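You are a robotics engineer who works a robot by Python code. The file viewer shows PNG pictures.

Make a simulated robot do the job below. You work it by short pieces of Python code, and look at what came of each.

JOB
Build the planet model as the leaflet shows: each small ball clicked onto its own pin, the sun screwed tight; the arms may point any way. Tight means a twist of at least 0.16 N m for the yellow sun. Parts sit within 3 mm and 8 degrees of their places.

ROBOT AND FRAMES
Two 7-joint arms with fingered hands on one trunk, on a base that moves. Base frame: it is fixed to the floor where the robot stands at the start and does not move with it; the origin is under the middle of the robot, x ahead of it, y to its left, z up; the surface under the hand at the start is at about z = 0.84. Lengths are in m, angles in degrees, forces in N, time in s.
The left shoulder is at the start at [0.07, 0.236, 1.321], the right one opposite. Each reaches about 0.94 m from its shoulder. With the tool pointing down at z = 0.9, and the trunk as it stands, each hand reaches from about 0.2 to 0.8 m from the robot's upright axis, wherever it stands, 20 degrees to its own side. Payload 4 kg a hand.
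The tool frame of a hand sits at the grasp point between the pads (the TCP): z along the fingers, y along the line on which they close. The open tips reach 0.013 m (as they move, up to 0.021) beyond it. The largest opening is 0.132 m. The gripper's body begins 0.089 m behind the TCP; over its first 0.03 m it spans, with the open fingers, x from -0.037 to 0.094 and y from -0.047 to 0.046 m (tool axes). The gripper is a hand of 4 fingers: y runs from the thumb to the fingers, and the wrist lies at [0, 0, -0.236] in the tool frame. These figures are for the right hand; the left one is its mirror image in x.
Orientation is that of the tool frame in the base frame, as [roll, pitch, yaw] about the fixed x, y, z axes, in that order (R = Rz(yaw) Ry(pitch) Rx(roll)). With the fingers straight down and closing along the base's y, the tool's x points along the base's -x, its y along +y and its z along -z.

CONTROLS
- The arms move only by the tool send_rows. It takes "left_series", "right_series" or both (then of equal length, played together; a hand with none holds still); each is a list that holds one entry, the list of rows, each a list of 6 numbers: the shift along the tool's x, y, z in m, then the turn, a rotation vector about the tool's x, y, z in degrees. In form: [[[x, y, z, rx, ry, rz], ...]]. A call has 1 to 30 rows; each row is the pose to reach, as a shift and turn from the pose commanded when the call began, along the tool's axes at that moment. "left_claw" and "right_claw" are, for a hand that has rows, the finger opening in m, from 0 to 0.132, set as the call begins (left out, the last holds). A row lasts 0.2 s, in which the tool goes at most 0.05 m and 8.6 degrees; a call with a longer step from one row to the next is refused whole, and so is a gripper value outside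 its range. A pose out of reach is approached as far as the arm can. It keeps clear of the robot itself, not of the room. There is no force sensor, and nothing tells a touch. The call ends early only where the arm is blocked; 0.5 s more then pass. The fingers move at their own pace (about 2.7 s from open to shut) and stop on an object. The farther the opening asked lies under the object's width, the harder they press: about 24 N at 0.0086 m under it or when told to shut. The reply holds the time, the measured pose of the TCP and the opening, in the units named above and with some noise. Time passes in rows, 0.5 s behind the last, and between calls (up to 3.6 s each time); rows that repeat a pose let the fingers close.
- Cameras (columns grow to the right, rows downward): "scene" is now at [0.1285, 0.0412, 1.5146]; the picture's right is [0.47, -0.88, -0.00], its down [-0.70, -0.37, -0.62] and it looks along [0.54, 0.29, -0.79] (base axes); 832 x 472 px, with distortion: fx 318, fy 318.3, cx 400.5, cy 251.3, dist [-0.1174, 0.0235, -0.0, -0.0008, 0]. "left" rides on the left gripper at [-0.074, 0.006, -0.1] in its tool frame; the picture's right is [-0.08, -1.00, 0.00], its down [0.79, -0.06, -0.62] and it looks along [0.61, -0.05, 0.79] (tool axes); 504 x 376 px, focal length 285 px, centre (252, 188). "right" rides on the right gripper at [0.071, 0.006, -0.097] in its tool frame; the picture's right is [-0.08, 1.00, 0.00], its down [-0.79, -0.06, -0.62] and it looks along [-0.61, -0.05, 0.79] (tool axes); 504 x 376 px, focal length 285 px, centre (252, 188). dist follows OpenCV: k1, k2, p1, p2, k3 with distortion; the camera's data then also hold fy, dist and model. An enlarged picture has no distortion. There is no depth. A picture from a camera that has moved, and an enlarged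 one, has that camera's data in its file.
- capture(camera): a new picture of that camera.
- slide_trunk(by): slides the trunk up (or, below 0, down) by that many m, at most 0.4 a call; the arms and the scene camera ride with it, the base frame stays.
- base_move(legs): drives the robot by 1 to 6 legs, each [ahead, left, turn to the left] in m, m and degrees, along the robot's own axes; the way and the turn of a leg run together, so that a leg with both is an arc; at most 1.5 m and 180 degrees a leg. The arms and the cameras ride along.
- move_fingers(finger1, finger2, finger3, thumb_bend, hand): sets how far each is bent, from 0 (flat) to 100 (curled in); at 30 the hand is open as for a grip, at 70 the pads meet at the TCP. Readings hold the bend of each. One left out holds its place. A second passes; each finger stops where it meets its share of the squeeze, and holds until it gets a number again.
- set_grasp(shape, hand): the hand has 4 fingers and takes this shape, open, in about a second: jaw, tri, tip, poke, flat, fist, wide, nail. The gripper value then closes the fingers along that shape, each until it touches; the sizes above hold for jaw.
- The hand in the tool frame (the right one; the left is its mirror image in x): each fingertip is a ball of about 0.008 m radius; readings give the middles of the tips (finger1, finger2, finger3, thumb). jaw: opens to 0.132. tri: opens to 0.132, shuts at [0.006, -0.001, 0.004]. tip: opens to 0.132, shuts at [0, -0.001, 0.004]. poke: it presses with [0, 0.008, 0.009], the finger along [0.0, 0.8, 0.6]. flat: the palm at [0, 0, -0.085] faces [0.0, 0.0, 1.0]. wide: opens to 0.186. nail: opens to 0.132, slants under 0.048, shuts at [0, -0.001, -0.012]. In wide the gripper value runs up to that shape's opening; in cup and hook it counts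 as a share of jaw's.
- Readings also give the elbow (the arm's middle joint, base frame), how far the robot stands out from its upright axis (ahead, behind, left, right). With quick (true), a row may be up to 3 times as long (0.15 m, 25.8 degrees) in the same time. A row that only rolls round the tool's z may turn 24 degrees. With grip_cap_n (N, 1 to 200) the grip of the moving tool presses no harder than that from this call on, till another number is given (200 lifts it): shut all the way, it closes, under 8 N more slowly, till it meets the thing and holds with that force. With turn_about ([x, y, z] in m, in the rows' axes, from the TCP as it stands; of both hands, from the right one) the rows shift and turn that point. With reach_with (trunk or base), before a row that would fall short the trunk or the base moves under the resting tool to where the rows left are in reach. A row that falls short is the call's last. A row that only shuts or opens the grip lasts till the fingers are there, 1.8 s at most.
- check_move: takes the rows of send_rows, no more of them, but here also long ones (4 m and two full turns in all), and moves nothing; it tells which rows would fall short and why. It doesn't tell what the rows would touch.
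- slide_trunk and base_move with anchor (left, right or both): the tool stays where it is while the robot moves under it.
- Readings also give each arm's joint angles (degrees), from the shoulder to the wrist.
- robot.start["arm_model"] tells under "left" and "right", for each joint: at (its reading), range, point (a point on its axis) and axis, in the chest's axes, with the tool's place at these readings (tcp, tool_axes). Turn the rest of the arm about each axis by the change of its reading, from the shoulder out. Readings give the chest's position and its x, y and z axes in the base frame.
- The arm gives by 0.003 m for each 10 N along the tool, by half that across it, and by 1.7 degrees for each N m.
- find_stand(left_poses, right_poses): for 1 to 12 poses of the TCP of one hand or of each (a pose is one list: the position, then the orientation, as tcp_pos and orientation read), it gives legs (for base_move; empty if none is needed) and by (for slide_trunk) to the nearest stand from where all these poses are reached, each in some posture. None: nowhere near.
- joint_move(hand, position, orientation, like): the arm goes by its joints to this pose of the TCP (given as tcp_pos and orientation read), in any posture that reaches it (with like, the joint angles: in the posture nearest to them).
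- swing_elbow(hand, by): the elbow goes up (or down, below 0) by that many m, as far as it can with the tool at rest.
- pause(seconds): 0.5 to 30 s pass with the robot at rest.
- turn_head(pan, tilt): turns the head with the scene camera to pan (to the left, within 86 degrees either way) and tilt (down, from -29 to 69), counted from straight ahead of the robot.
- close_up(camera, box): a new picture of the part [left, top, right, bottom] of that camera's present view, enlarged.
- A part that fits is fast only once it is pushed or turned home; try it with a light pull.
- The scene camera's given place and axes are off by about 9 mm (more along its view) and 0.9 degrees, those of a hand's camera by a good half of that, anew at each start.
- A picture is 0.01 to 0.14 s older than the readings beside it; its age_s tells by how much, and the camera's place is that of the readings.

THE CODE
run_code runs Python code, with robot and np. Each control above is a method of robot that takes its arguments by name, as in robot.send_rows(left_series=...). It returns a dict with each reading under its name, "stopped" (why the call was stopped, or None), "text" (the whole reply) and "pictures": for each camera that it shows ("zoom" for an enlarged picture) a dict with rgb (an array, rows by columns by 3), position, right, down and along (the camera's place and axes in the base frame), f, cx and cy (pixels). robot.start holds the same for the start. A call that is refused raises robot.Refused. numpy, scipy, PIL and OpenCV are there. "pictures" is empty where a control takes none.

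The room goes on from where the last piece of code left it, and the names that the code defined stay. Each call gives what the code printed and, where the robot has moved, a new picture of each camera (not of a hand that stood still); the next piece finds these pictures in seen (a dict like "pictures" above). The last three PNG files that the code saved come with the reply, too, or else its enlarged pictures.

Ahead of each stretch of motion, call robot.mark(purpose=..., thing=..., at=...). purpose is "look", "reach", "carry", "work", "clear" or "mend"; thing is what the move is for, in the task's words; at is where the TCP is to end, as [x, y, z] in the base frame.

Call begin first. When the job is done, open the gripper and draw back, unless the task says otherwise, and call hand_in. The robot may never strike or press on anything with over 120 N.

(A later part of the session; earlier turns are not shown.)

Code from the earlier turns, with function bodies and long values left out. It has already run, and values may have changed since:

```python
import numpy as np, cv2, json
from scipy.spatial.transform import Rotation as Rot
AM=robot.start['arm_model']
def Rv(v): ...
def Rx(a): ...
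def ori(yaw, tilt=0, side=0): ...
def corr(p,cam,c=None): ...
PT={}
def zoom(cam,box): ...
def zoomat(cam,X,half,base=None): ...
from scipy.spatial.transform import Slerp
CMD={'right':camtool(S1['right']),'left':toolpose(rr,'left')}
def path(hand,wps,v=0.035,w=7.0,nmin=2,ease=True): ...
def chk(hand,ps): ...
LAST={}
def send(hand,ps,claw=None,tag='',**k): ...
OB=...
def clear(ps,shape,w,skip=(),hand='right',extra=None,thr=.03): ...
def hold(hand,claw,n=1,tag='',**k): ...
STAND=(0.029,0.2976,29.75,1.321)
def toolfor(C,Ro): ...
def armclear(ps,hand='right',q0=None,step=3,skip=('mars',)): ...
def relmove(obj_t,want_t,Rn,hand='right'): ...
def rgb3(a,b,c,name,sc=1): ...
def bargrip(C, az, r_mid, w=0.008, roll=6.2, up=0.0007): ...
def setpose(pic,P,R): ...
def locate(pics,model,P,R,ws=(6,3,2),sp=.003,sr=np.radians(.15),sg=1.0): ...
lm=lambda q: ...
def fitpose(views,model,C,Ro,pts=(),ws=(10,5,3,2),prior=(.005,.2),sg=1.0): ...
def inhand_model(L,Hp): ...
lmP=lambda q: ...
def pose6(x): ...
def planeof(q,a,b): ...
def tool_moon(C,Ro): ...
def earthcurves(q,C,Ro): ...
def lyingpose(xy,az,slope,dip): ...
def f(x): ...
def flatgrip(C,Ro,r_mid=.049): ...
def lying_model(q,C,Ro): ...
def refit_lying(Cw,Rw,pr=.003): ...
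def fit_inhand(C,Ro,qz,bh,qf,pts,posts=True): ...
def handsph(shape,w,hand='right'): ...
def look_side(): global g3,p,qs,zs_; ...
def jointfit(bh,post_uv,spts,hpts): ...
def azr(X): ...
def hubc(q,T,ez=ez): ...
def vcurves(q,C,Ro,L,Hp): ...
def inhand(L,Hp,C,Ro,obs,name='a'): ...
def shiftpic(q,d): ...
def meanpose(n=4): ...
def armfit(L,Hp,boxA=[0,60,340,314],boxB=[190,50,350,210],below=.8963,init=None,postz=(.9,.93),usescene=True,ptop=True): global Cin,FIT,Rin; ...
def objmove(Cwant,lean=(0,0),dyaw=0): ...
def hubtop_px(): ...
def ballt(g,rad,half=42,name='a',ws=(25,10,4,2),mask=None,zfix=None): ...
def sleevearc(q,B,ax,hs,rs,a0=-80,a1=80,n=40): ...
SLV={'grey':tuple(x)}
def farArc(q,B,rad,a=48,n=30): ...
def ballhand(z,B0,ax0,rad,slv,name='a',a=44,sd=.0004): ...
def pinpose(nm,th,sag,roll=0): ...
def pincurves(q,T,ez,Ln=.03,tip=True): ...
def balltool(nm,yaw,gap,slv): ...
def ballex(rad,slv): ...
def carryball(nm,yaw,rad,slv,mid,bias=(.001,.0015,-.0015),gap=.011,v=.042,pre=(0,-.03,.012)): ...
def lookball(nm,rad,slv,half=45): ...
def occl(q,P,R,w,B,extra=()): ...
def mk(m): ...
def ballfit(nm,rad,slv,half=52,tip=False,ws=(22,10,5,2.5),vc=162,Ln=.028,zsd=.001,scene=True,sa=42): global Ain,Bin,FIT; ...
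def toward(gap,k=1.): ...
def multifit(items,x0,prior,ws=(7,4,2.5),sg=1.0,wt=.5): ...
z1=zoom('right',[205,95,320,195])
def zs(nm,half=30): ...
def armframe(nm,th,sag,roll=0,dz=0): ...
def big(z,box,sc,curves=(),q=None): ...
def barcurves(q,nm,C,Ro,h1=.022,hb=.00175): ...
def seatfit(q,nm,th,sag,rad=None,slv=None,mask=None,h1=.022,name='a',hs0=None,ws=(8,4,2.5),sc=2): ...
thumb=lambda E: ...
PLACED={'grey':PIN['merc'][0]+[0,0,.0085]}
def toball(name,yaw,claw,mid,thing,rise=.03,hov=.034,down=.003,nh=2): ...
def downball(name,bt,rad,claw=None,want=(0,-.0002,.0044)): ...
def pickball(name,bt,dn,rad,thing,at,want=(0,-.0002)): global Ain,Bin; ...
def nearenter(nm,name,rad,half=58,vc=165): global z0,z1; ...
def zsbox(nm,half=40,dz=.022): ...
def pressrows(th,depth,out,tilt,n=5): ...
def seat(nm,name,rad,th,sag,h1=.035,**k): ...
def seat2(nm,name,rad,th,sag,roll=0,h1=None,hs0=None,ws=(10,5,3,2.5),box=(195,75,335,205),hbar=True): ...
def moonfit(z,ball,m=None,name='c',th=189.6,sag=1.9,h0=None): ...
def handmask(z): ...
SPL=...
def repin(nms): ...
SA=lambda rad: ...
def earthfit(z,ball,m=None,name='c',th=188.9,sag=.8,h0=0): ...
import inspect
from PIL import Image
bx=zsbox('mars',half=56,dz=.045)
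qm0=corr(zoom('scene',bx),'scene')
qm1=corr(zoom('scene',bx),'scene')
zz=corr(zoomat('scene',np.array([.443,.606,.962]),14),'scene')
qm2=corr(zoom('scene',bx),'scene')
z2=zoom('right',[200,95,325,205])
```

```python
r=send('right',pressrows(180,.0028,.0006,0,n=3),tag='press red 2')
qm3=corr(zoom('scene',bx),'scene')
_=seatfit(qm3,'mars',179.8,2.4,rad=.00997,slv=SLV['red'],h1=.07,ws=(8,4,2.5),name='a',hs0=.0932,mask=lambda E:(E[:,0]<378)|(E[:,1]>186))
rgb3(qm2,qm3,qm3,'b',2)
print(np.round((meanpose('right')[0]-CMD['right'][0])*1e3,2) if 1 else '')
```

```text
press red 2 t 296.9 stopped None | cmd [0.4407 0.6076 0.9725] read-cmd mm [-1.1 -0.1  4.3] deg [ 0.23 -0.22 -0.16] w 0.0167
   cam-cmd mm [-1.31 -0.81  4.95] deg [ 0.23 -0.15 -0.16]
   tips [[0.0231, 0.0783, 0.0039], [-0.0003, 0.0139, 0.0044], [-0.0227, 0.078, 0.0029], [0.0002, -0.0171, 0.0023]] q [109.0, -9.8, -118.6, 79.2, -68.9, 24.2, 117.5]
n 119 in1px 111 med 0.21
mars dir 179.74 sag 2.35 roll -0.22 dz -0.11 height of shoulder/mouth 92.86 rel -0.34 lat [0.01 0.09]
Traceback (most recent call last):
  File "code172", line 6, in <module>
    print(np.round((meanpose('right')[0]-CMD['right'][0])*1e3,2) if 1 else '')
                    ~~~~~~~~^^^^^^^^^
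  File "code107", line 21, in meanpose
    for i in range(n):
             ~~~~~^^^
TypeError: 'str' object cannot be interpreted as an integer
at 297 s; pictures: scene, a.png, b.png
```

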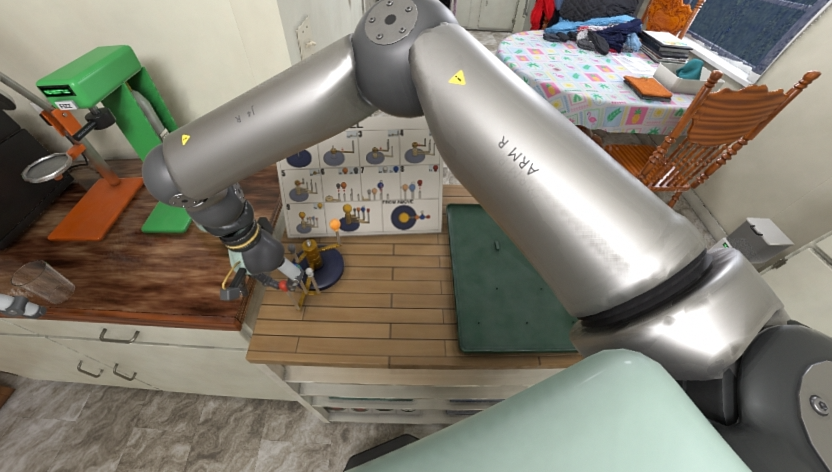

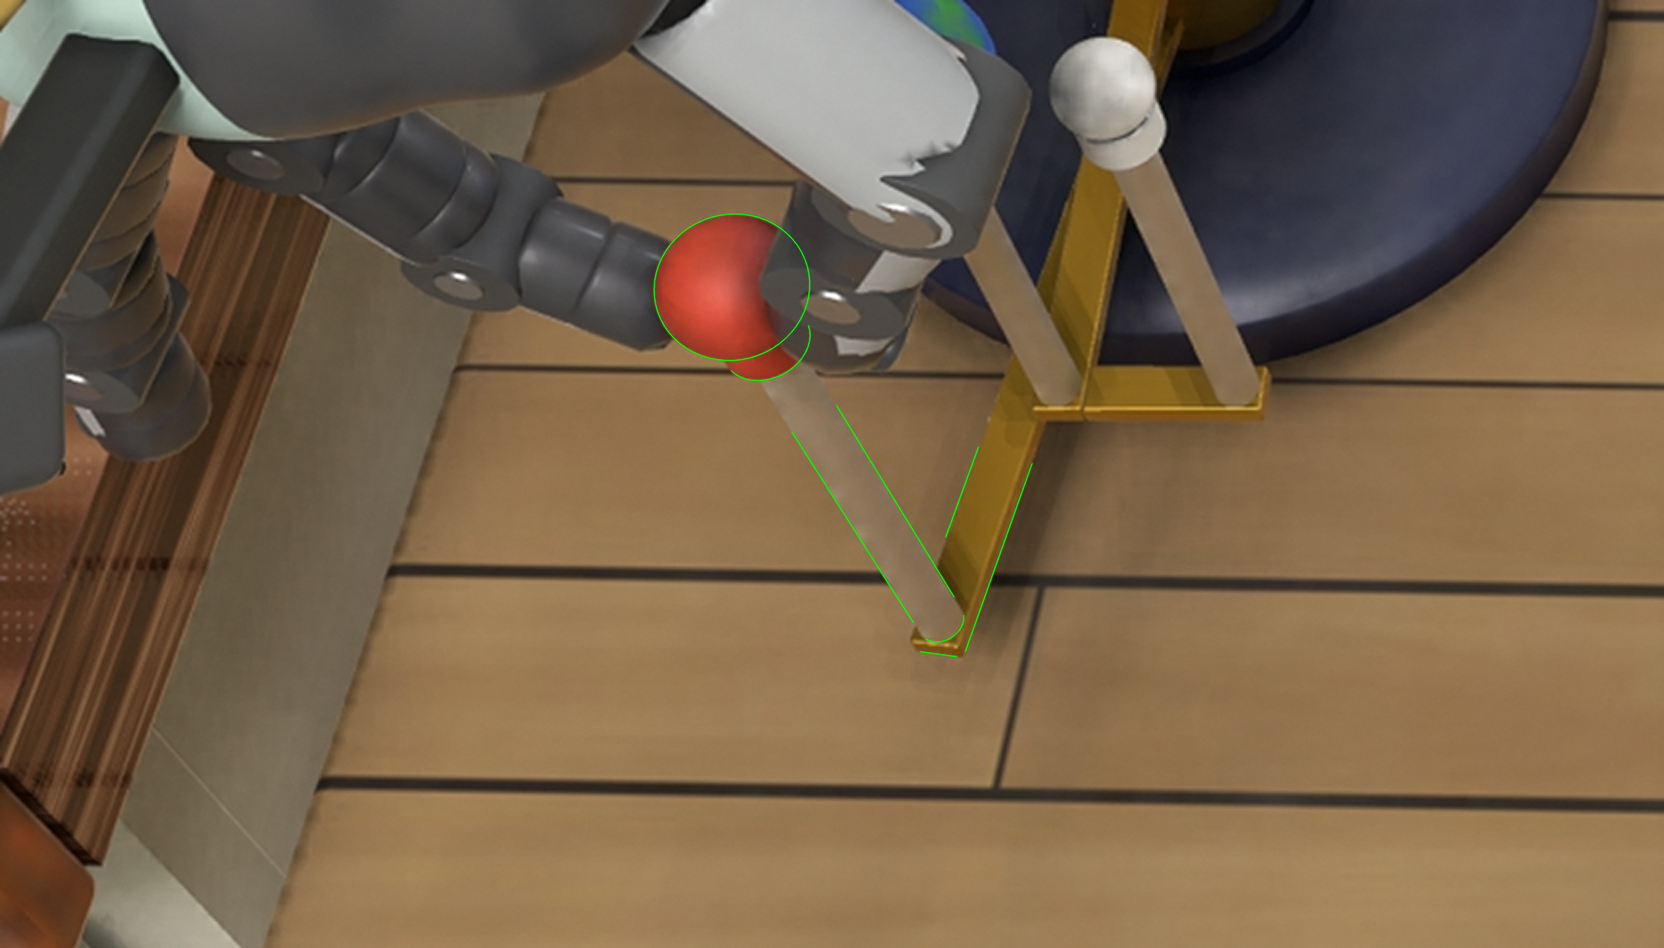

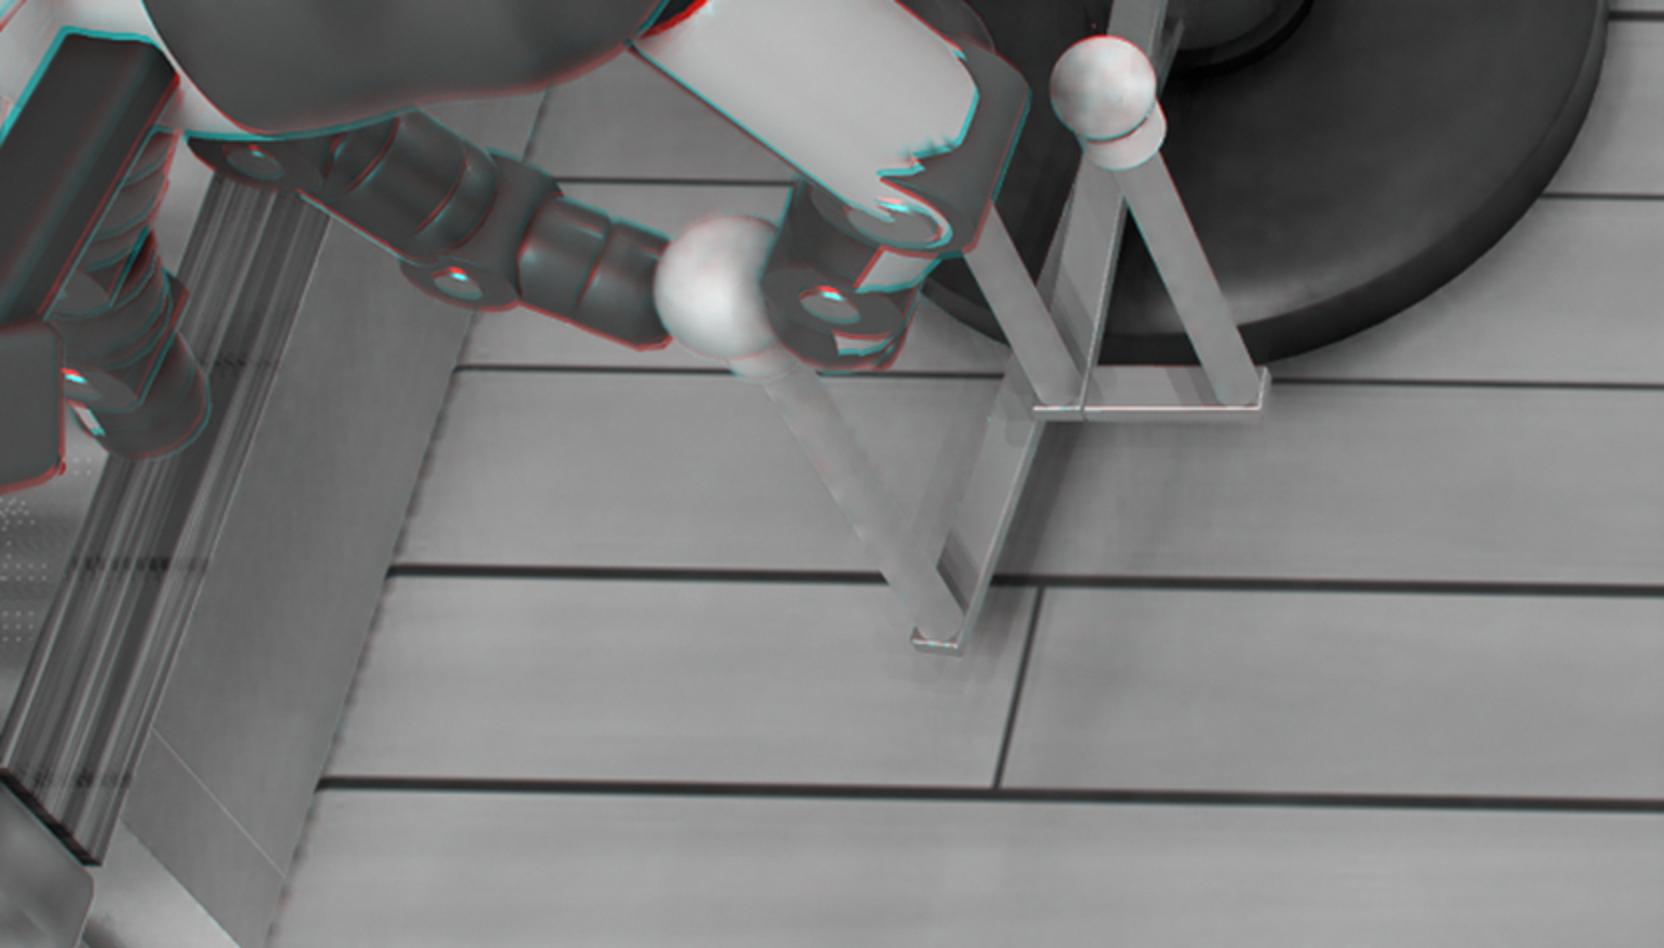

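```python
robot.mark(purpose='work',thing='try the red ball with a light pull',at=[0.447,0.6076,0.9848])
Pk,Rk=CMD['right']
Pu=Pk+np.array([.0066,0,.0123]);Ru=Rv(np.array([0,1.,0])*np.radians(2.5))@Rk
ps=[(Pk+np.array([.0066*a,0,.0123*b]),Rv(np.array([0,1.,0])*np.radians(2.5*a))@Rk) for a,b in[(0.05,.25),(.35,.5),(.7,.78),(1,1)]]
r=send('right',ps,tag='pull red')
qm4=corr(zoom('scene',bx),'scene')
_=seatfit(qm4,'mars',179.8,-1.3,rad=.00997,slv=SLV['red'],h1=.07,ws=(12,8,4,2.5),name='a',hs0=.0932,mask=lambda E:(E[:,0]<378)|(E[:,1]>156))
rgb3(qm0,qm4,qm4,'b',2)
```

```text
pull red t 298.2 stopped None | cmd [0.4473 0.6076 0.9848] read-cmd mm [-0.9 -0.4  1.3] deg [ 0.13 -0.12 -0.17] w 0.0162
   cam-cmd mm [-1.03 -0.48  1.13] deg [ 0.08 -0.05 -0.13]
   tips [[0.0232, 0.0777, 0.004], [-0.0003, 0.0138, 0.0049], [-0.0227, 0.078, 0.0029], [0.0005, -0.0163, 0.0027]] q [109.3, -8.8, -118.5, 77.2, -69.2, 27.3, 114.5]
n 116 in1px 109 med 0.09
mars dir 179.7 sag -1.17 roll 0.05 dz -0.02 height of shoulder/mouth 93.08 rel -0.12 lat [0.03 0.02]
at 298 s; pictures: scene, right, a.png, b.png
```

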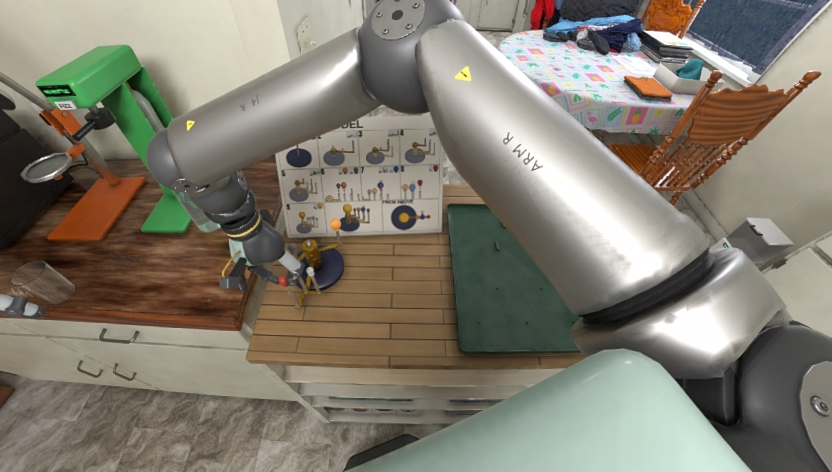

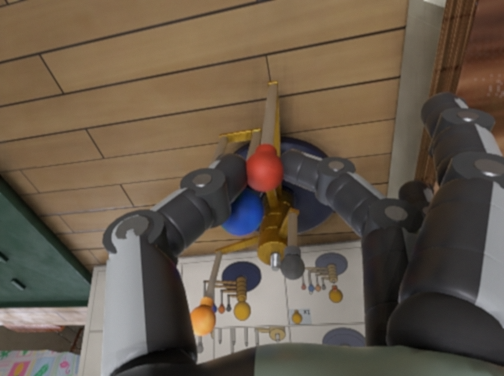

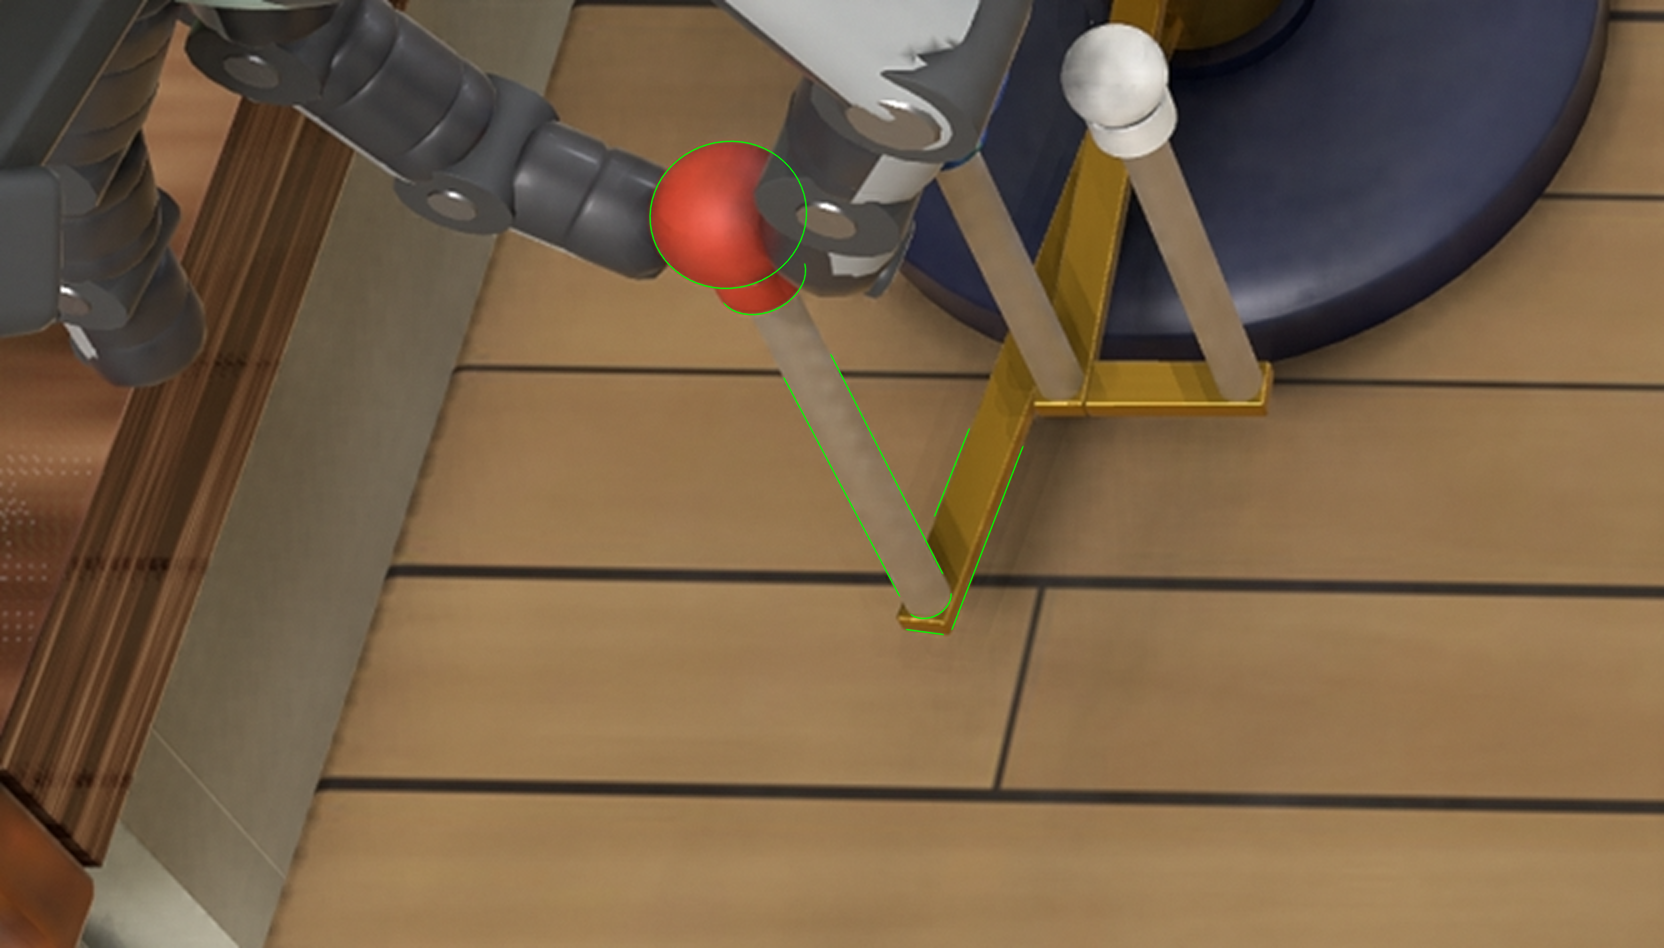

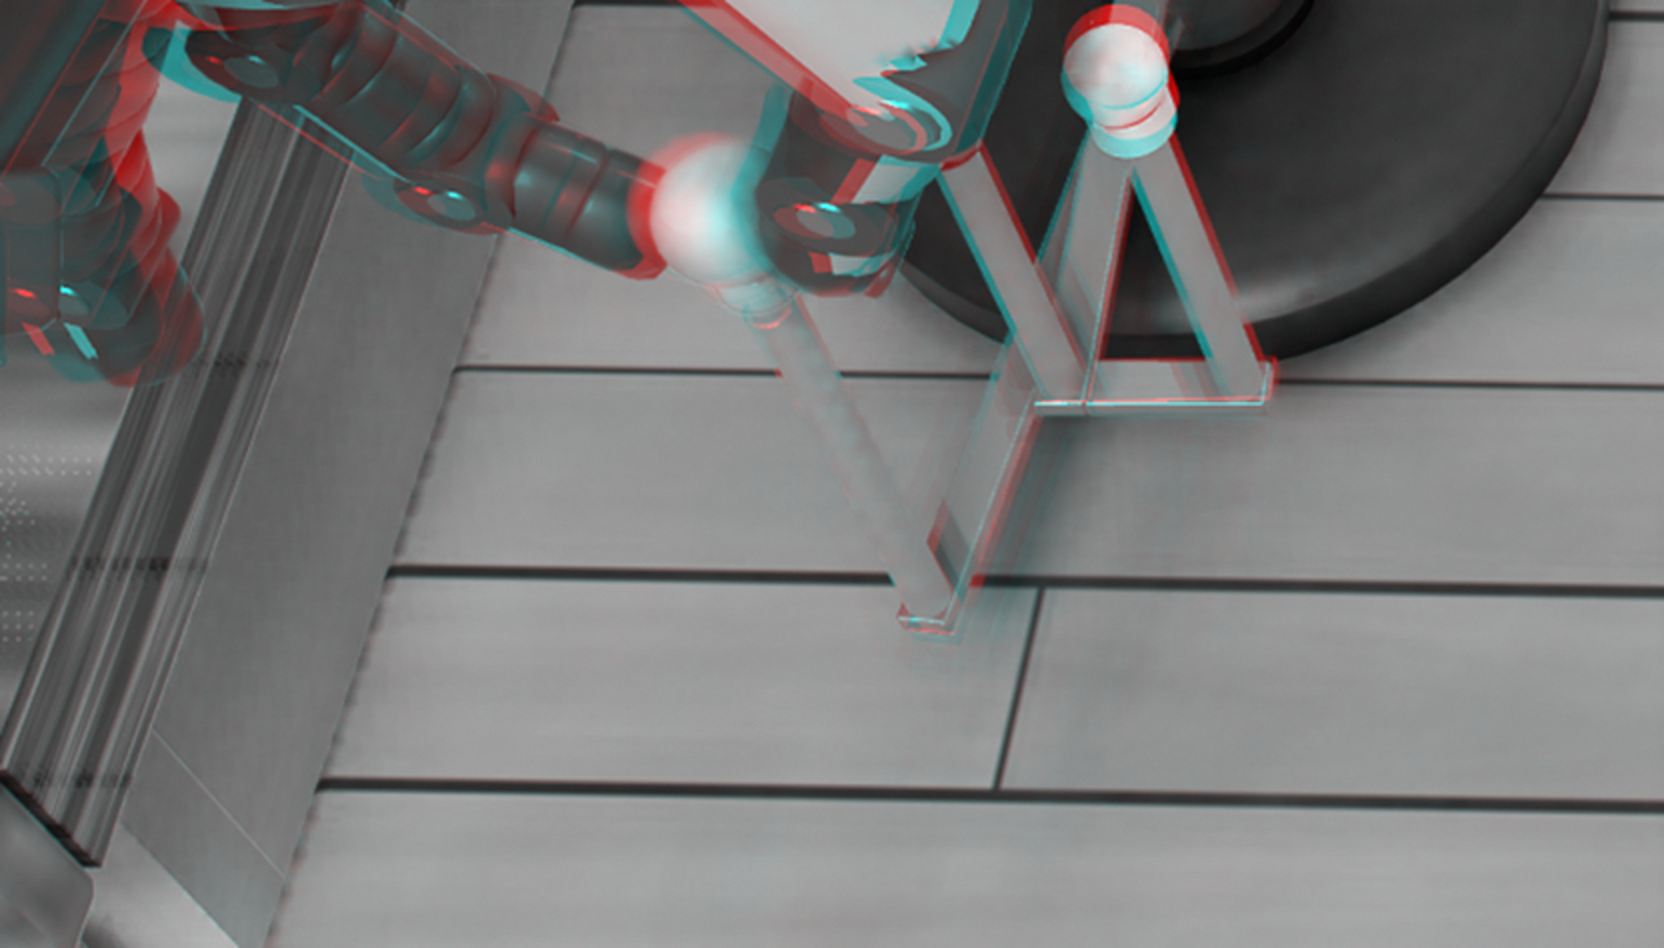

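```python
robot.mark(purpose='clear',thing='red ball',at=[0.444,0.6076,1.03])
Pc,Rc=CMD['right'];Pd=Pc+np.array([-.003,0,-.0037])
r=send('right',[((Pc+Pd)/2,Rc),(Pd,Rc)],tag='set back')
r=send('right',[(Pd,Rc)],claw=.03,tag='open')
PLACED['red']=np.array([.444,.6066,.977]) if isinstance(PLACED,dict) else None
print(PLACED)
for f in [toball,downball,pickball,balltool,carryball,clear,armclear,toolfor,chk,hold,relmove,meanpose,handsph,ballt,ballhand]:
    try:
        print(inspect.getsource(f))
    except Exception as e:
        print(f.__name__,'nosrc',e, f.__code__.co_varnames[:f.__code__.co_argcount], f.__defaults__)
print(OB.keys() if isinstance(OB,dict) else len(OB))
```

```text
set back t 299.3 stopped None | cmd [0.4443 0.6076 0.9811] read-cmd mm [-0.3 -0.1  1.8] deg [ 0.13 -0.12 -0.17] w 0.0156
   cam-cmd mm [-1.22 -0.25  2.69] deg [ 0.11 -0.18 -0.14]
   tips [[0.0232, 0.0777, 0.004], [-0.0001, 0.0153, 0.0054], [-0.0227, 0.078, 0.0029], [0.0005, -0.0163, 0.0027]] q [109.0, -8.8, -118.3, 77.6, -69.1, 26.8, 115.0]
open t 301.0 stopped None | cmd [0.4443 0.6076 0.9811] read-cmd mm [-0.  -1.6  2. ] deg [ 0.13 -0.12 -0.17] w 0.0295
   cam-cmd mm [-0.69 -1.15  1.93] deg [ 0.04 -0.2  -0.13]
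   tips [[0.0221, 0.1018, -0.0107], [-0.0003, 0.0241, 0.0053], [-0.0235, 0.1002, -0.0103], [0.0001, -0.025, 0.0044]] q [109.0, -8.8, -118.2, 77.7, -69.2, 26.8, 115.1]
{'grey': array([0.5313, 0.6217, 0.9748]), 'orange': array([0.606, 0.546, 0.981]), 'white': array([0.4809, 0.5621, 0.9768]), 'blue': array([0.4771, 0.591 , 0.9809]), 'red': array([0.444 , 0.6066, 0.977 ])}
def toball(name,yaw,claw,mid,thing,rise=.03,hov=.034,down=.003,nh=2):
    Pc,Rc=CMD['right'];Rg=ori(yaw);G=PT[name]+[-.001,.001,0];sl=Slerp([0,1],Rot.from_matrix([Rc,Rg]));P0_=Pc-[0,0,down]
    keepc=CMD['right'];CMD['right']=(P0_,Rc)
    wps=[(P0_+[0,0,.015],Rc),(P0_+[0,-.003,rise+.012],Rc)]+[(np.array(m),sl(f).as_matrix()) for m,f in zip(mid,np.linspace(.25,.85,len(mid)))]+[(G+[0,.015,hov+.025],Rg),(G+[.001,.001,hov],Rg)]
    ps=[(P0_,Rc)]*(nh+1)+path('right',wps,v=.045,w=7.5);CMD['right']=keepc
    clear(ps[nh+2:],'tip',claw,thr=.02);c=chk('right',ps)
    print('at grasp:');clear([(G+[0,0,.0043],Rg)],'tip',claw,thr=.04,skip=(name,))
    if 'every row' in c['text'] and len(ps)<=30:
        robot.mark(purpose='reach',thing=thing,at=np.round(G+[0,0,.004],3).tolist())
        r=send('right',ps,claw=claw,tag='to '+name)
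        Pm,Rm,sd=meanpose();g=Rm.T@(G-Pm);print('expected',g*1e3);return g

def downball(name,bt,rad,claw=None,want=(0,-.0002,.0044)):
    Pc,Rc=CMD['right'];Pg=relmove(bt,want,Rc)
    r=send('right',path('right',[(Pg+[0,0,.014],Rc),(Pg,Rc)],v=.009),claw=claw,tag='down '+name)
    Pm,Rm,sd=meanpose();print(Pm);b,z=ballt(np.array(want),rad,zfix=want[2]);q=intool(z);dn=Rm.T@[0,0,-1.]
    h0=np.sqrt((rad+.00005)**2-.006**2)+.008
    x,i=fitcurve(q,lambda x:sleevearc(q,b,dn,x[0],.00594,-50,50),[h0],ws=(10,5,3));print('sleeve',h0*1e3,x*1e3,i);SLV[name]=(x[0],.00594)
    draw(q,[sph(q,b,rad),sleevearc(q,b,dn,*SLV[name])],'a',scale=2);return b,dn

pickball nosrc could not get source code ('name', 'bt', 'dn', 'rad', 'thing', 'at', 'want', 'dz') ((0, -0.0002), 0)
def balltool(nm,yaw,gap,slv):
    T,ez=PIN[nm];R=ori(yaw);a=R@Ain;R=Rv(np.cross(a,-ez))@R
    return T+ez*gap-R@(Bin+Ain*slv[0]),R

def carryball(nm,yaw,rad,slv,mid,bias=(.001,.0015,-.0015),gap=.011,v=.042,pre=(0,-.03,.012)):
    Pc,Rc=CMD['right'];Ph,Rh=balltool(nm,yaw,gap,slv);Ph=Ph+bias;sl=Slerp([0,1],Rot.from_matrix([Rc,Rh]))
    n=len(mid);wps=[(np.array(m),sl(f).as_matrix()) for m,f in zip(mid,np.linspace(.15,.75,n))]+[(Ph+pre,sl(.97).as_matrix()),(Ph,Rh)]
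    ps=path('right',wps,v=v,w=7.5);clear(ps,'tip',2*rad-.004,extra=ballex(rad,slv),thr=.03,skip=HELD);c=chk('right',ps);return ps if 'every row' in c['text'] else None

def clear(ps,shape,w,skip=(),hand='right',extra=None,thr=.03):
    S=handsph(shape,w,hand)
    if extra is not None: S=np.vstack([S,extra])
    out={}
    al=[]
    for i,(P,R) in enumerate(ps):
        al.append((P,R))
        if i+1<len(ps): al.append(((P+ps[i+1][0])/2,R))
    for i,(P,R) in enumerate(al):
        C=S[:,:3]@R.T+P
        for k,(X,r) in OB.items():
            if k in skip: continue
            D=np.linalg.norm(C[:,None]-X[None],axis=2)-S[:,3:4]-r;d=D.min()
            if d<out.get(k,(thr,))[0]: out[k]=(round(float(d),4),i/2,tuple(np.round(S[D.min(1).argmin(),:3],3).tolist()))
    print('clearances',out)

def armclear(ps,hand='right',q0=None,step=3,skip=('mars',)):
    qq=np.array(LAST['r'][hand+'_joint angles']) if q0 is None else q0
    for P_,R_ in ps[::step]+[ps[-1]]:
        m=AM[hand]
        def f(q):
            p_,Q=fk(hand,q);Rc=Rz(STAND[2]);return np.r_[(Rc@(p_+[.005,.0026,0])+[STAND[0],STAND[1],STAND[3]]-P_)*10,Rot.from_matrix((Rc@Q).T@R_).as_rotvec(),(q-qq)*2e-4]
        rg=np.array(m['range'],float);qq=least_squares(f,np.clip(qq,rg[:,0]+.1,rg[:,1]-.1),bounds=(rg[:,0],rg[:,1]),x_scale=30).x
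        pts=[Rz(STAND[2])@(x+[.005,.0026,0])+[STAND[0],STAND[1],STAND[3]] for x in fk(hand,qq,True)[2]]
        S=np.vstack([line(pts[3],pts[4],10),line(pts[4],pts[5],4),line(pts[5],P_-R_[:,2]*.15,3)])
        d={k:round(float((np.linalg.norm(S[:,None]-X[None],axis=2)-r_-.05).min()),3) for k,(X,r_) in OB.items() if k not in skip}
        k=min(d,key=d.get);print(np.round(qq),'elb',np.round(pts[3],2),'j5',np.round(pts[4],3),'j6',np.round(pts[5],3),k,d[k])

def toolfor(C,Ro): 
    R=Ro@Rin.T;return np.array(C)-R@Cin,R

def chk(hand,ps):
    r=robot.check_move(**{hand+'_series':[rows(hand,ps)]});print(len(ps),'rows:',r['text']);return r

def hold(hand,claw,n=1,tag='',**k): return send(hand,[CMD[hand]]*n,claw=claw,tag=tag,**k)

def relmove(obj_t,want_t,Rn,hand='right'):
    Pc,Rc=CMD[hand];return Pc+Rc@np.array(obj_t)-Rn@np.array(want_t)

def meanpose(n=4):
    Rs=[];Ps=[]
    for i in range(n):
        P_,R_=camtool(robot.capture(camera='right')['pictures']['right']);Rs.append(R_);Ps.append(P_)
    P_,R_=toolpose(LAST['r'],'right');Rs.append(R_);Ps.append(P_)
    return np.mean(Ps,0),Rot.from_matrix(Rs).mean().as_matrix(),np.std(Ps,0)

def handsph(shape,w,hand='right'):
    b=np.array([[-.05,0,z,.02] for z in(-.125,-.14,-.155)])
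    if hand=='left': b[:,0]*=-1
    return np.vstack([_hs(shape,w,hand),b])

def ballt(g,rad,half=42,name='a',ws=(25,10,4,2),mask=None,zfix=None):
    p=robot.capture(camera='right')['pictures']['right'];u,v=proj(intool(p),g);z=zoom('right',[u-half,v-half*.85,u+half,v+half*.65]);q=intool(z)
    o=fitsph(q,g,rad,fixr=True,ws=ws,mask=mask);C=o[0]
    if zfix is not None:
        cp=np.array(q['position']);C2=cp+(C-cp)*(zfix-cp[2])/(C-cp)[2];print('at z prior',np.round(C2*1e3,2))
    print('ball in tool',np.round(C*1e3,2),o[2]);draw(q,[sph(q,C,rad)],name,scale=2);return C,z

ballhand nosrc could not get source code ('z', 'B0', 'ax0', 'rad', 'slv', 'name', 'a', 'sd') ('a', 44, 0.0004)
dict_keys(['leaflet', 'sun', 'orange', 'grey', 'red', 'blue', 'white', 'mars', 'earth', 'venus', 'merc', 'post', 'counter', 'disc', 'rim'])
at 301 s; pictures: scene, right
```

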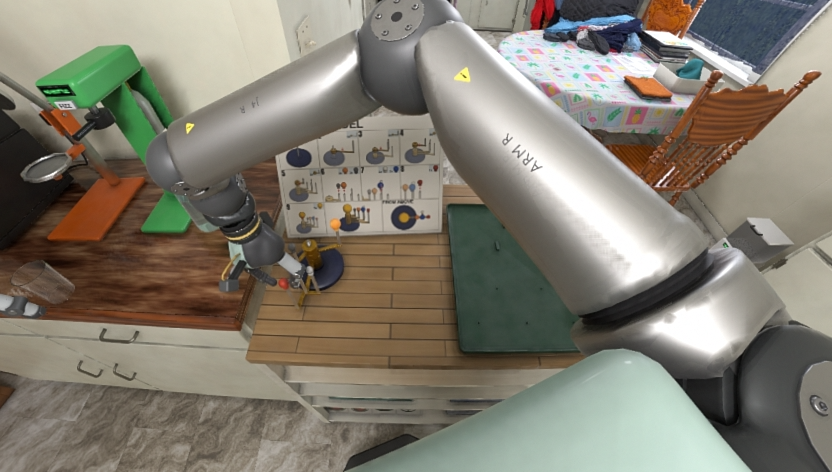

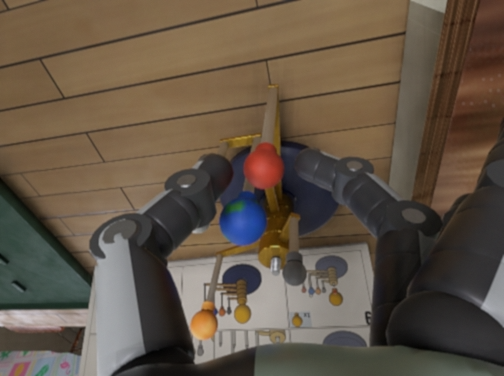

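```python
z=zoom('right',[245,235,305,280]);Image.fromarray(z['rgb']).resize((1008,752)).save('a.png')
z=zoom('scene',[322,190,402,236]);Image.fromarray(z['rgb']).resize((1248,708)).save('b.png')
print({k:(np.round(X.mean(0),3),len(X),r) for k,(X,r) in OB.items()})
print(SPL,STAND,PT)
```

```text
{'leaflet': (array([0.779, 0.489, 0.968]), 2153, 0.002), 'sun': (array([ 0.607, -0.048,  0.894]), 1, np.float64(0.02789789845037962)), 'orange': (array([0.606, 0.546, 0.981]), 1, 0.012), 'grey': (array([0.531, 0.622, 0.975]), 1, 0.0085), 'red': (array([0.477, 0.203, 0.862]), 1, np.float64(0.009949869201757965)), 'blue': (array([0.477, 0.591, 0.981]), 1, 0.0135), 'white': (array([0.481, 0.562, 0.977]), 1, 0.0073), 'mars': (array([0.529, 0.606, 0.878]), 93, 0.0037), 'earth': (array([0.527, 0.593, 0.899]), 121, 0.0037), 'venus': (array([0.586, 0.585, 0.912]), 93, 0.0037), 'merc': (array([0.56 , 0.612, 0.928]), 93, 0.0037), 'post': (array([0.575, 0.607, 0.902]), 20, 0.004), 'counter': (array([0.571, 0.811, 0.868]), 656, 0.003), 'disc': (array([0.576, 0.606, 0.852]), 600, 0.002), 'rim': (array([0.64 , 0.078, 0.854]), 334, 0.002)}
[[-0.023  0.077  0.004  0.009]
 [-0.023  0.085  0.001  0.009]
 [-0.023  0.094 -0.005  0.009]
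 [-0.023  0.074 -0.008  0.009]
 [-0.023  0.07  -0.02   0.009]
 [ 0.023  0.077  0.004  0.009]
 [ 0.023  0.085  0.001  0.009]
 [ 0.023  0.094 -0.005  0.009]
 [ 0.023  0.074 -0.008  0.009]
 [ 0.023  0.07  -0.02   0.009]] (0.029, 0.2976, 29.75, 1.321) {'Lgrey6': array([0.7504, 0.5804, 0.9619]), 'Lor6': array([0.7525, 0.566 , 0.9631]), 'Lred': array([0.7439, 0.3438, 0.8841]), 'Lred2': array([0.7281, 0.5023, 0.905 ]), 'Lsun': array([0.7333, 0.4087, 0.8835]), 'Lsun2': array([0.7238, 0.5572, 0.9086]), 'blue': array([0.4901, 0.094 , 0.8667]), 'boss': array([0.5747, 0.6065, 0.8602]), 'grey': array([0.573 , 0.1592, 0.8603]), 'hub1': array([0.7735, 0.2487, 0.8637]), 'hub2': array([0.6941, 0.2393, 0.8638]), 'hub3': array([0.6052, 0.2289, 0.8638]), 'hub4': array([ 0.8555, -0.053 ,  0.8639]), 'j1': array([0.6587, 0.6277, 0.8365]), 'orange': array([ 0.5026, -0.015 ,  0.8658]), 'pin3': array([0.5453, 0.1956, 0.9165]), 'pin4': array([ 0.8104, -0.0501,  0.8989]), 'pinE': array([0.7056, 0.1418, 0.935 ]), 'pinMars': array([0.7887, 0.12  , 0.9535]), 'pinMoon': array([0.7334, 0.1455, 0.9388]), 'post': array([0.5748, 0.6064, 0.9484]), 'red': array([0.4769, 0.2031, 0.8625]), 'sun': array([ 0.6073, -0.048 ,  0.8943]), 'white': array([0.6994, 0.0983, 0.8589])}
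at 301 s; pictures: a.png, b.png
```

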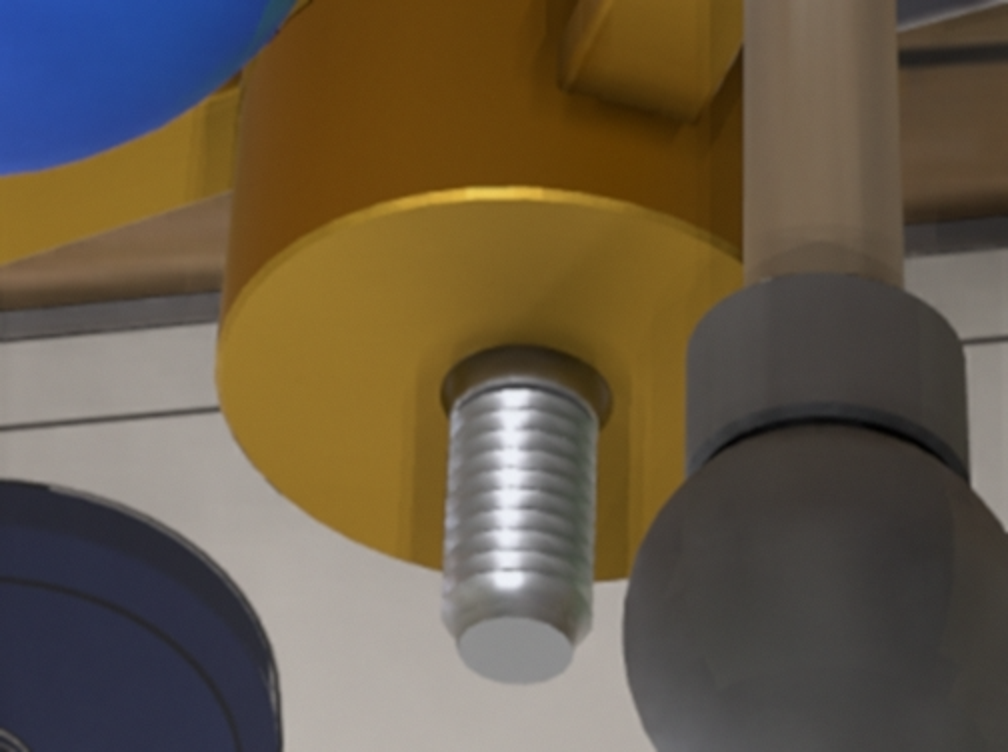

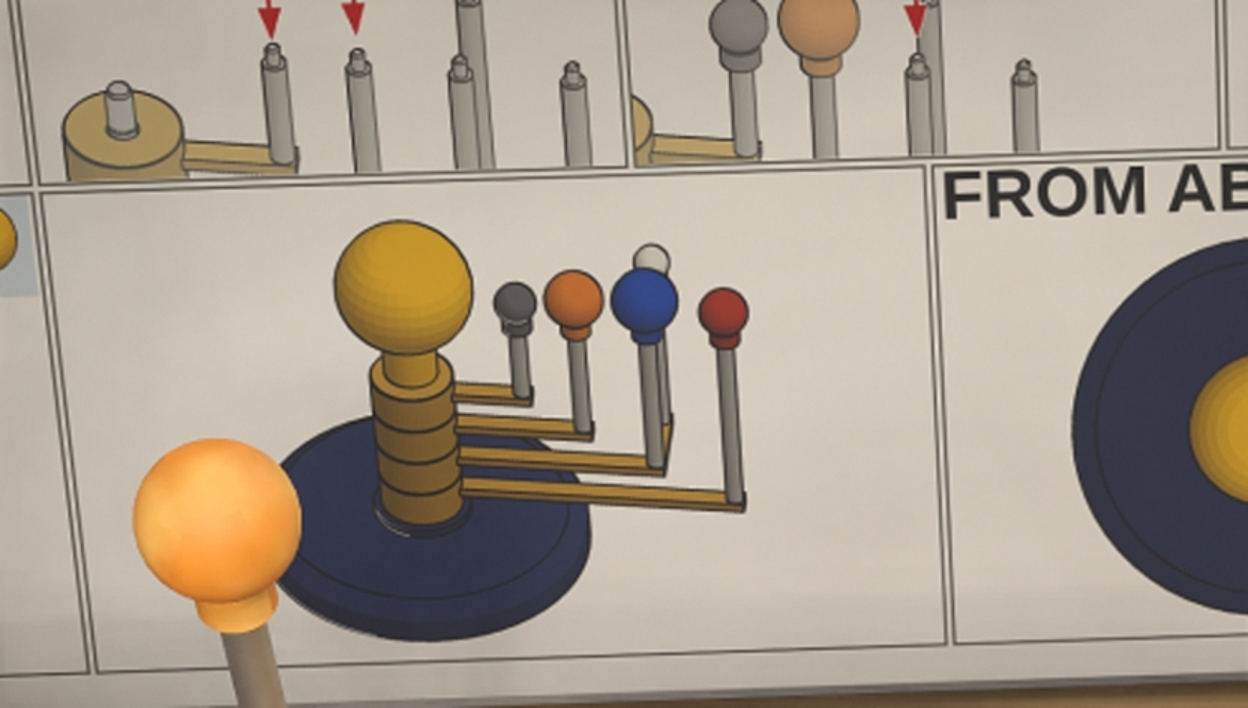

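```python
z=zoom('scene',[274,192,340,240]);Image.fromarray(z['rgb']).resize((int(z['rgb'].shape[1]*1.3),int(z['rgb'].shape[0]*1.3))).save('a.png')
z=zoom('right',[215,262,335,352]);Image.fromarray(z['rgb'][::-1,::-1]).resize((1008,752)).save('b.png')
OB['red']=(np.array([[.444,.6066,.977]]),.01)
r=LAST['r'];print(r['text'])
```

```text
t: 301.0
left_tcp_pos: [0.2093, 0.9128, 1.1598]
left_orientation: [-179.9, -0.2, -150.4]
left_gripper_width: 0.132
left_shape: jaw
left_bend: [30.0, 30.0, 30.0, 30.0]
left_fingertips: [[-0.0232, 0.0736, 0.0052], [-0.0006, 0.074, 0.0049], [0.0234, 0.0739, 0.0053], [0.0003, -0.0758, 0.0038]]
left_joint angles: [-15.9, 134.0, 12.7, 106.6, -67.7, 37.3, -144.3]
left_elbow: [-0.0641, 0.7989, 1.5251]
right_tcp_pos: [0.4443, 0.606, 0.9831]
right_orientation: [-174.0, 0.5, 179.8]
right_gripper_width: 0.0295
right_shape: tip
right_bend: [2.0, 61.0, 3.0, 61.0]
right_fingertips: [[0.0221, 0.1018, -0.0107], [-0.0003, 0.0241, 0.0053], [-0.0235, 0.1002, -0.0103], [0.0001, -0.025, 0.0044]]
right_joint angles: [109.0, -8.8, -118.2, 77.7, -69.2, 26.8, 115.1]
right_elbow: [0.4484, 0.3639, 1.3912]
right joints allow a turn about the tool's z of: [60.0, -140.0]
trunk travel left (down, up): [-0.776, 0.164]
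robot x, y, heading: [0.0291, 0.2976, 29.7]
stands out: [0.595, 0.288, 0.566, 0.299]
chest position: [0.0326, 0.3031, 1.2969]
chest axes: [[0.8682, 0.4961, -0.0034], [-0.4961, 0.8682, -0.002], [0.002, 0.0034, 1.0]]
head pan, tilt: [-22.1, 52.0]
at 301 s; pictures: a.png, b.png
```

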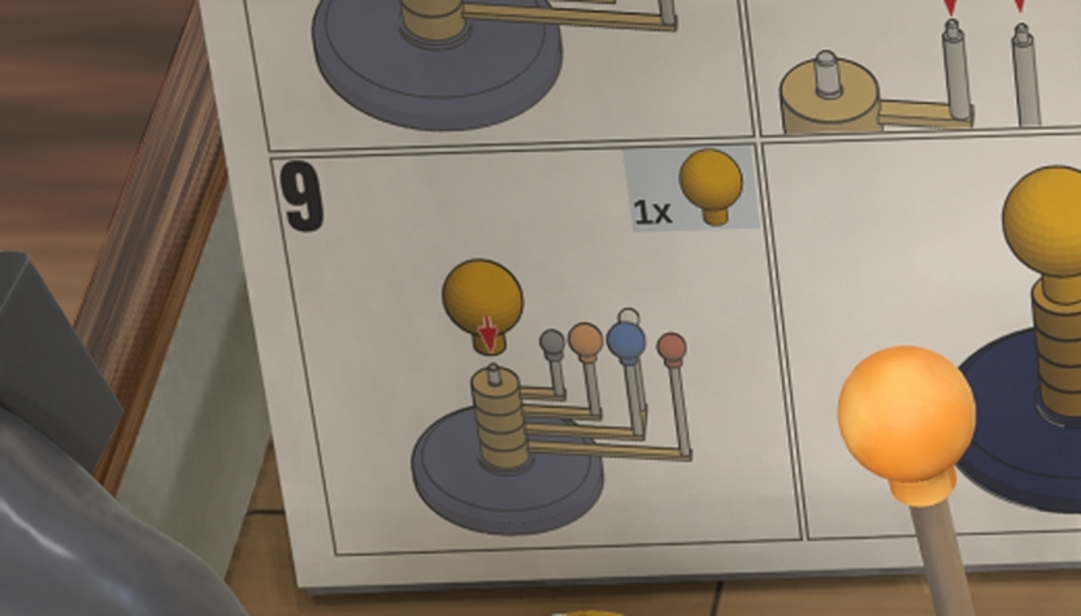

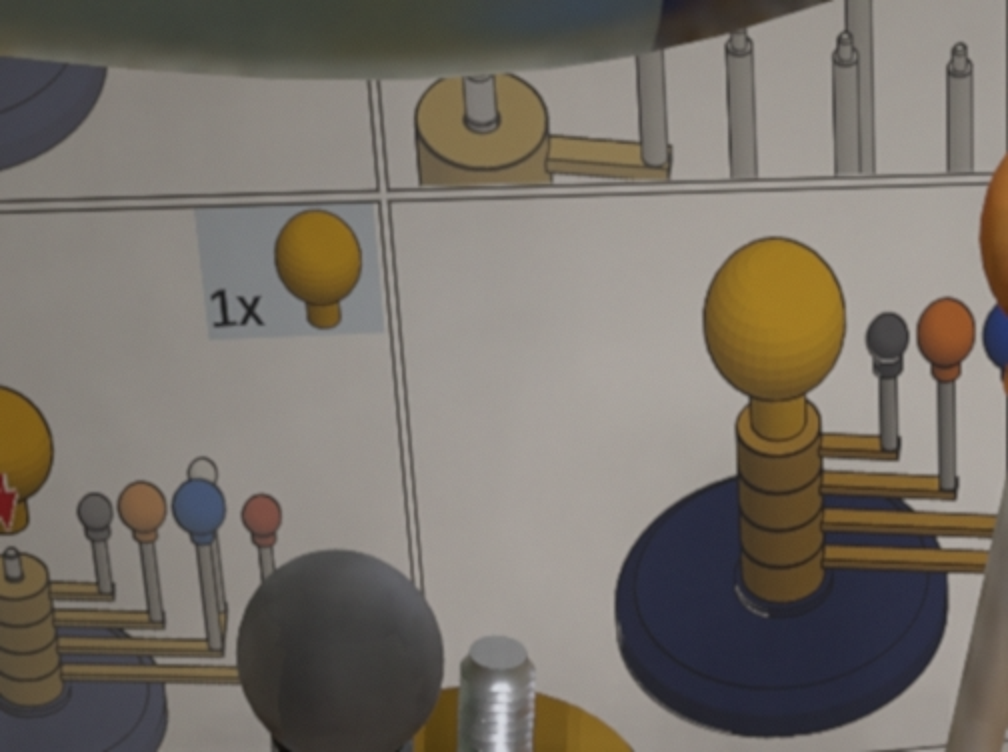

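```python
HELD=()
Pc,Rc=CMD['right'];Rg=ori(25);G=np.array([.6065,-.047,.894]);sl=Slerp([0,1],Rot.from_matrix([Rc,Rg]))
wps=[(Pc+[0,0,.02],Rc),(Pc+[0,-.008,.048],sl(.05).as_matrix()),(np.array([.47,.47,1.05]),sl(.3).as_matrix()),(np.array([.55,.2,1.03]),sl(.7).as_matrix()),(G+[0,.02,.075],Rg),(G+[.001,.001,.046],Rg)]
ps=path('right',wps,v=.045,w=7.5)
clear(ps[:4],'tip',.045,thr=.03);clear(ps[3:],'tip',.078,thr=.04)
c=chk('right',ps);armclear(ps,step=5,skip=())
clear([(G+[0,0,.0043],Rg)],'tip',.078,thr=.05)
```

```text
clearances {'red': (0.0127, 0.0, (0.0, 0.03, 0.005)), 'blue': (0.0143, 0.0, (0.0, -0.032, 0.004)), 'white': (0.024, 0.0, (0.0, -0.032, 0.004)), 'mars': (0.0256, 0.0, (0.0, 0.03, 0.005))}
clearances {'red': (0.0364, 0.0, (0.0, 0.047, 0.005)), 'blue': (0.0379, 0.5, (0.0, 0.047, 0.005)), 'sun': (0.0257, 18.0, (0.0, -0.049, 0.004))}
22 rows: right hand would fall short: row 16, 17, 18, 19, 20, 21, 22 (row 16: joint 3, 5 at its end (1 is at the shoulder); short by 0.036 m and 1.0 degrees; another posture of the arm reaches the last pose; with reach_with the robot looks for a place from which the rows are in reach)
right fingertips at the last pose, as now bent (base frame): [[0.542, 0.035, 0.952], [0.596, -0.027, 0.936], [0.584, 0.053, 0.951], [0.616, -0.07, 0.937]]
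[ 107.  -10. -120.   75.  -68.   27.  114.] elb [0.45 0.37 1.4 ] j5 [0.41  0.626 1.297] j6 [0.443 0.633 1.226] blue 0.102
[ 117.   13. -117.  106.  -68.   22.  112.] elb [0.5  0.24 1.47] j5 [0.439 0.491 1.359] j6 [0.465 0.5   1.286] blue 0.176
[ 125.   46. -129.  126.  -69.   12.   90.] elb [0.52 0.04 1.46] j5 [0.504 0.3   1.353] j6 [0.521 0.301 1.276] orange 0.274
[ 143.   81. -147.  120.  -84.    3.   45.] elb [ 0.43 -0.14  1.36] j5 [0.576 0.103 1.327] j6 [0.58  0.099 1.249] sun 0.229
[ 115.   99. -121.  103.  -84.   -5.    9.] elb [ 0.37 -0.18  1.3 ] j5 [ 0.611 -0.047  1.263] j6 [ 0.607 -0.041  1.185] sun 0.127
[ 114.   99. -122.  102.  -82.   -5.    8.] elb [ 0.36 -0.18  1.29] j5 [ 0.611 -0.052  1.255] j6 [ 0.608 -0.046  1.176] sun 0.118
clearances {'sun': (0.0101, 0.0, (0.0, -0.049, 0.004)), 'rim': (0.0351, 0.0, (0.0, -0.049, 0.004))}
at 301 s; pictures: scene
```

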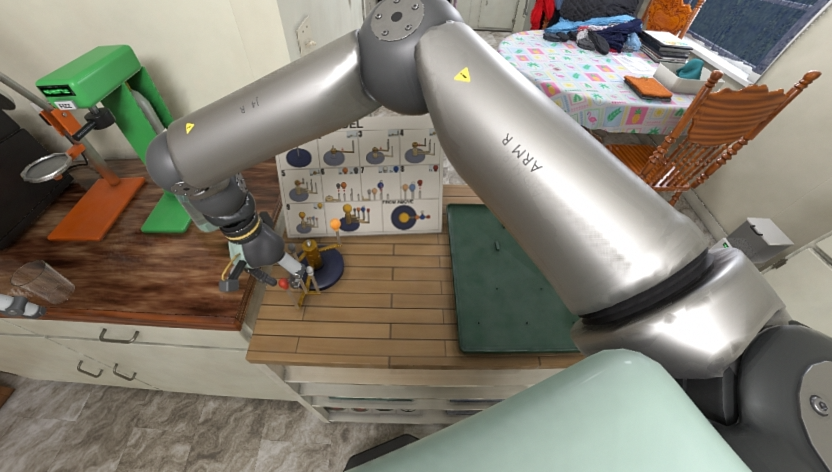

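```python
print(np.array(AM['right']['range']))
res={}
for nm,mid in {'A':[(.48,.48,1.035),(.60,.25,.985)],'B':[(.47,.48,1.03),(.56,.25,.97)],'C':[(.5,.48,1.04),(.63,.3,.99),(.64,.1,.97)]}.items():
  for yaw in (25,):
    Rg=ori(yaw);sl=Slerp([0,1],Rot.from_matrix([Rc,Rg]))
    wps=[(Pc+[0,0,.02],Rc),(Pc+[0,-.008,.044],sl(.05).as_matrix())]+[(np.array(m),sl(f).as_matrix()) for m,f in zip(mid,np.linspace(.3,.8,len(mid)))]+[(G+[0,.025,.062],Rg),(G+[.001,.001,.046],Rg)]
    ps=path('right',wps,v=.045,w=7.5);print(nm,yaw);clear(ps[3:],'tip',.078,thr=.04);c=chk('right',ps);res[nm]=ps
```

```text
[[ -66.  170.]
 [ -23.  147.]
 [-147.  147.]
 [   2.  144.]
 [ -84.   84.]
 [-115.  115.]
 [-172.  172.]]
A 25
clearances {'red': (0.0271, 0.0, (0.0, 0.047, 0.005)), 'blue': (0.0258, 0.5, (0.0, 0.047, 0.005)), 'white': (0.0369, 1.5, (0.0, 0.047, 0.005)), 'sun': (0.0253, 17.0, (0.0, -0.049, 0.004))}
22 rows: right hand would fall short: row 18, 19, 20, 21, 22 (row 18: joint 3, 5 at its end (1 is at the shoulder); short by 0.035 m and 1.0 degrees; another posture of the arm reaches the last pose; with reach_with the robot looks for a place from which the rows are in reach)
right fingertips at the last pose, as now bent (base frame): [[0.542, 0.035, 0.952], [0.596, -0.027, 0.936], [0.584, 0.053, 0.951], [0.616, -0.07, 0.937]]
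B 25
clearances {'red': (0.0242, 0.0, (0.0, 0.047, 0.005)), 'blue': (0.0249, 0.5, (0.0, 0.047, 0.005)), 'white': (0.0346, 1.0, (0.0, 0.047, 0.005)), 'sun': (0.0252, 14.5, (0.0, -0.049, 0.004))}
21 rows: right hand would fall short: row 17, 18, 19, 20, 21 (row 17: joint 3, 5 at its end (1 is at the shoulder); short by 0.033 m and 1.0 degrees; another posture of the arm reaches the last pose; with reach_with the robot looks for a place from which the rows are in reach)
right fingertips at the last pose, as now bent (base frame): [[0.542, 0.035, 0.952], [0.596, -0.027, 0.936], [0.584, 0.053, 0.951], [0.616, -0.07, 0.937]]
C 25
clearances {'red': (0.0307, 0.0, (0.0, 0.047, 0.005)), 'blue': (0.0263, 0.5, (0.0, 0.047, 0.005)), 'white': (0.0381, 1.0, (0.0, 0.047, 0.005)), 'sun': (0.0253, 16.5, (0.0, -0.049, 0.004))}
22 rows: right hand would fall short: row 18, 19, 20, 21, 22 (row 18: joint 3, 5 at its end (1 is at the shoulder); short by 0.007 m and 0.0 degrees; another posture of the arm reaches the last pose; with reach_with the robot looks for a place from which the rows are in reach)
right fingertips at the last pose, as now bent (base frame): [[0.542, 0.035, 0.952], [0.596, -0.027, 0.936], [0.584, 0.053, 0.951], [0.616, -0.07, 0.937]]
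at 301 s; pictures: scene
```

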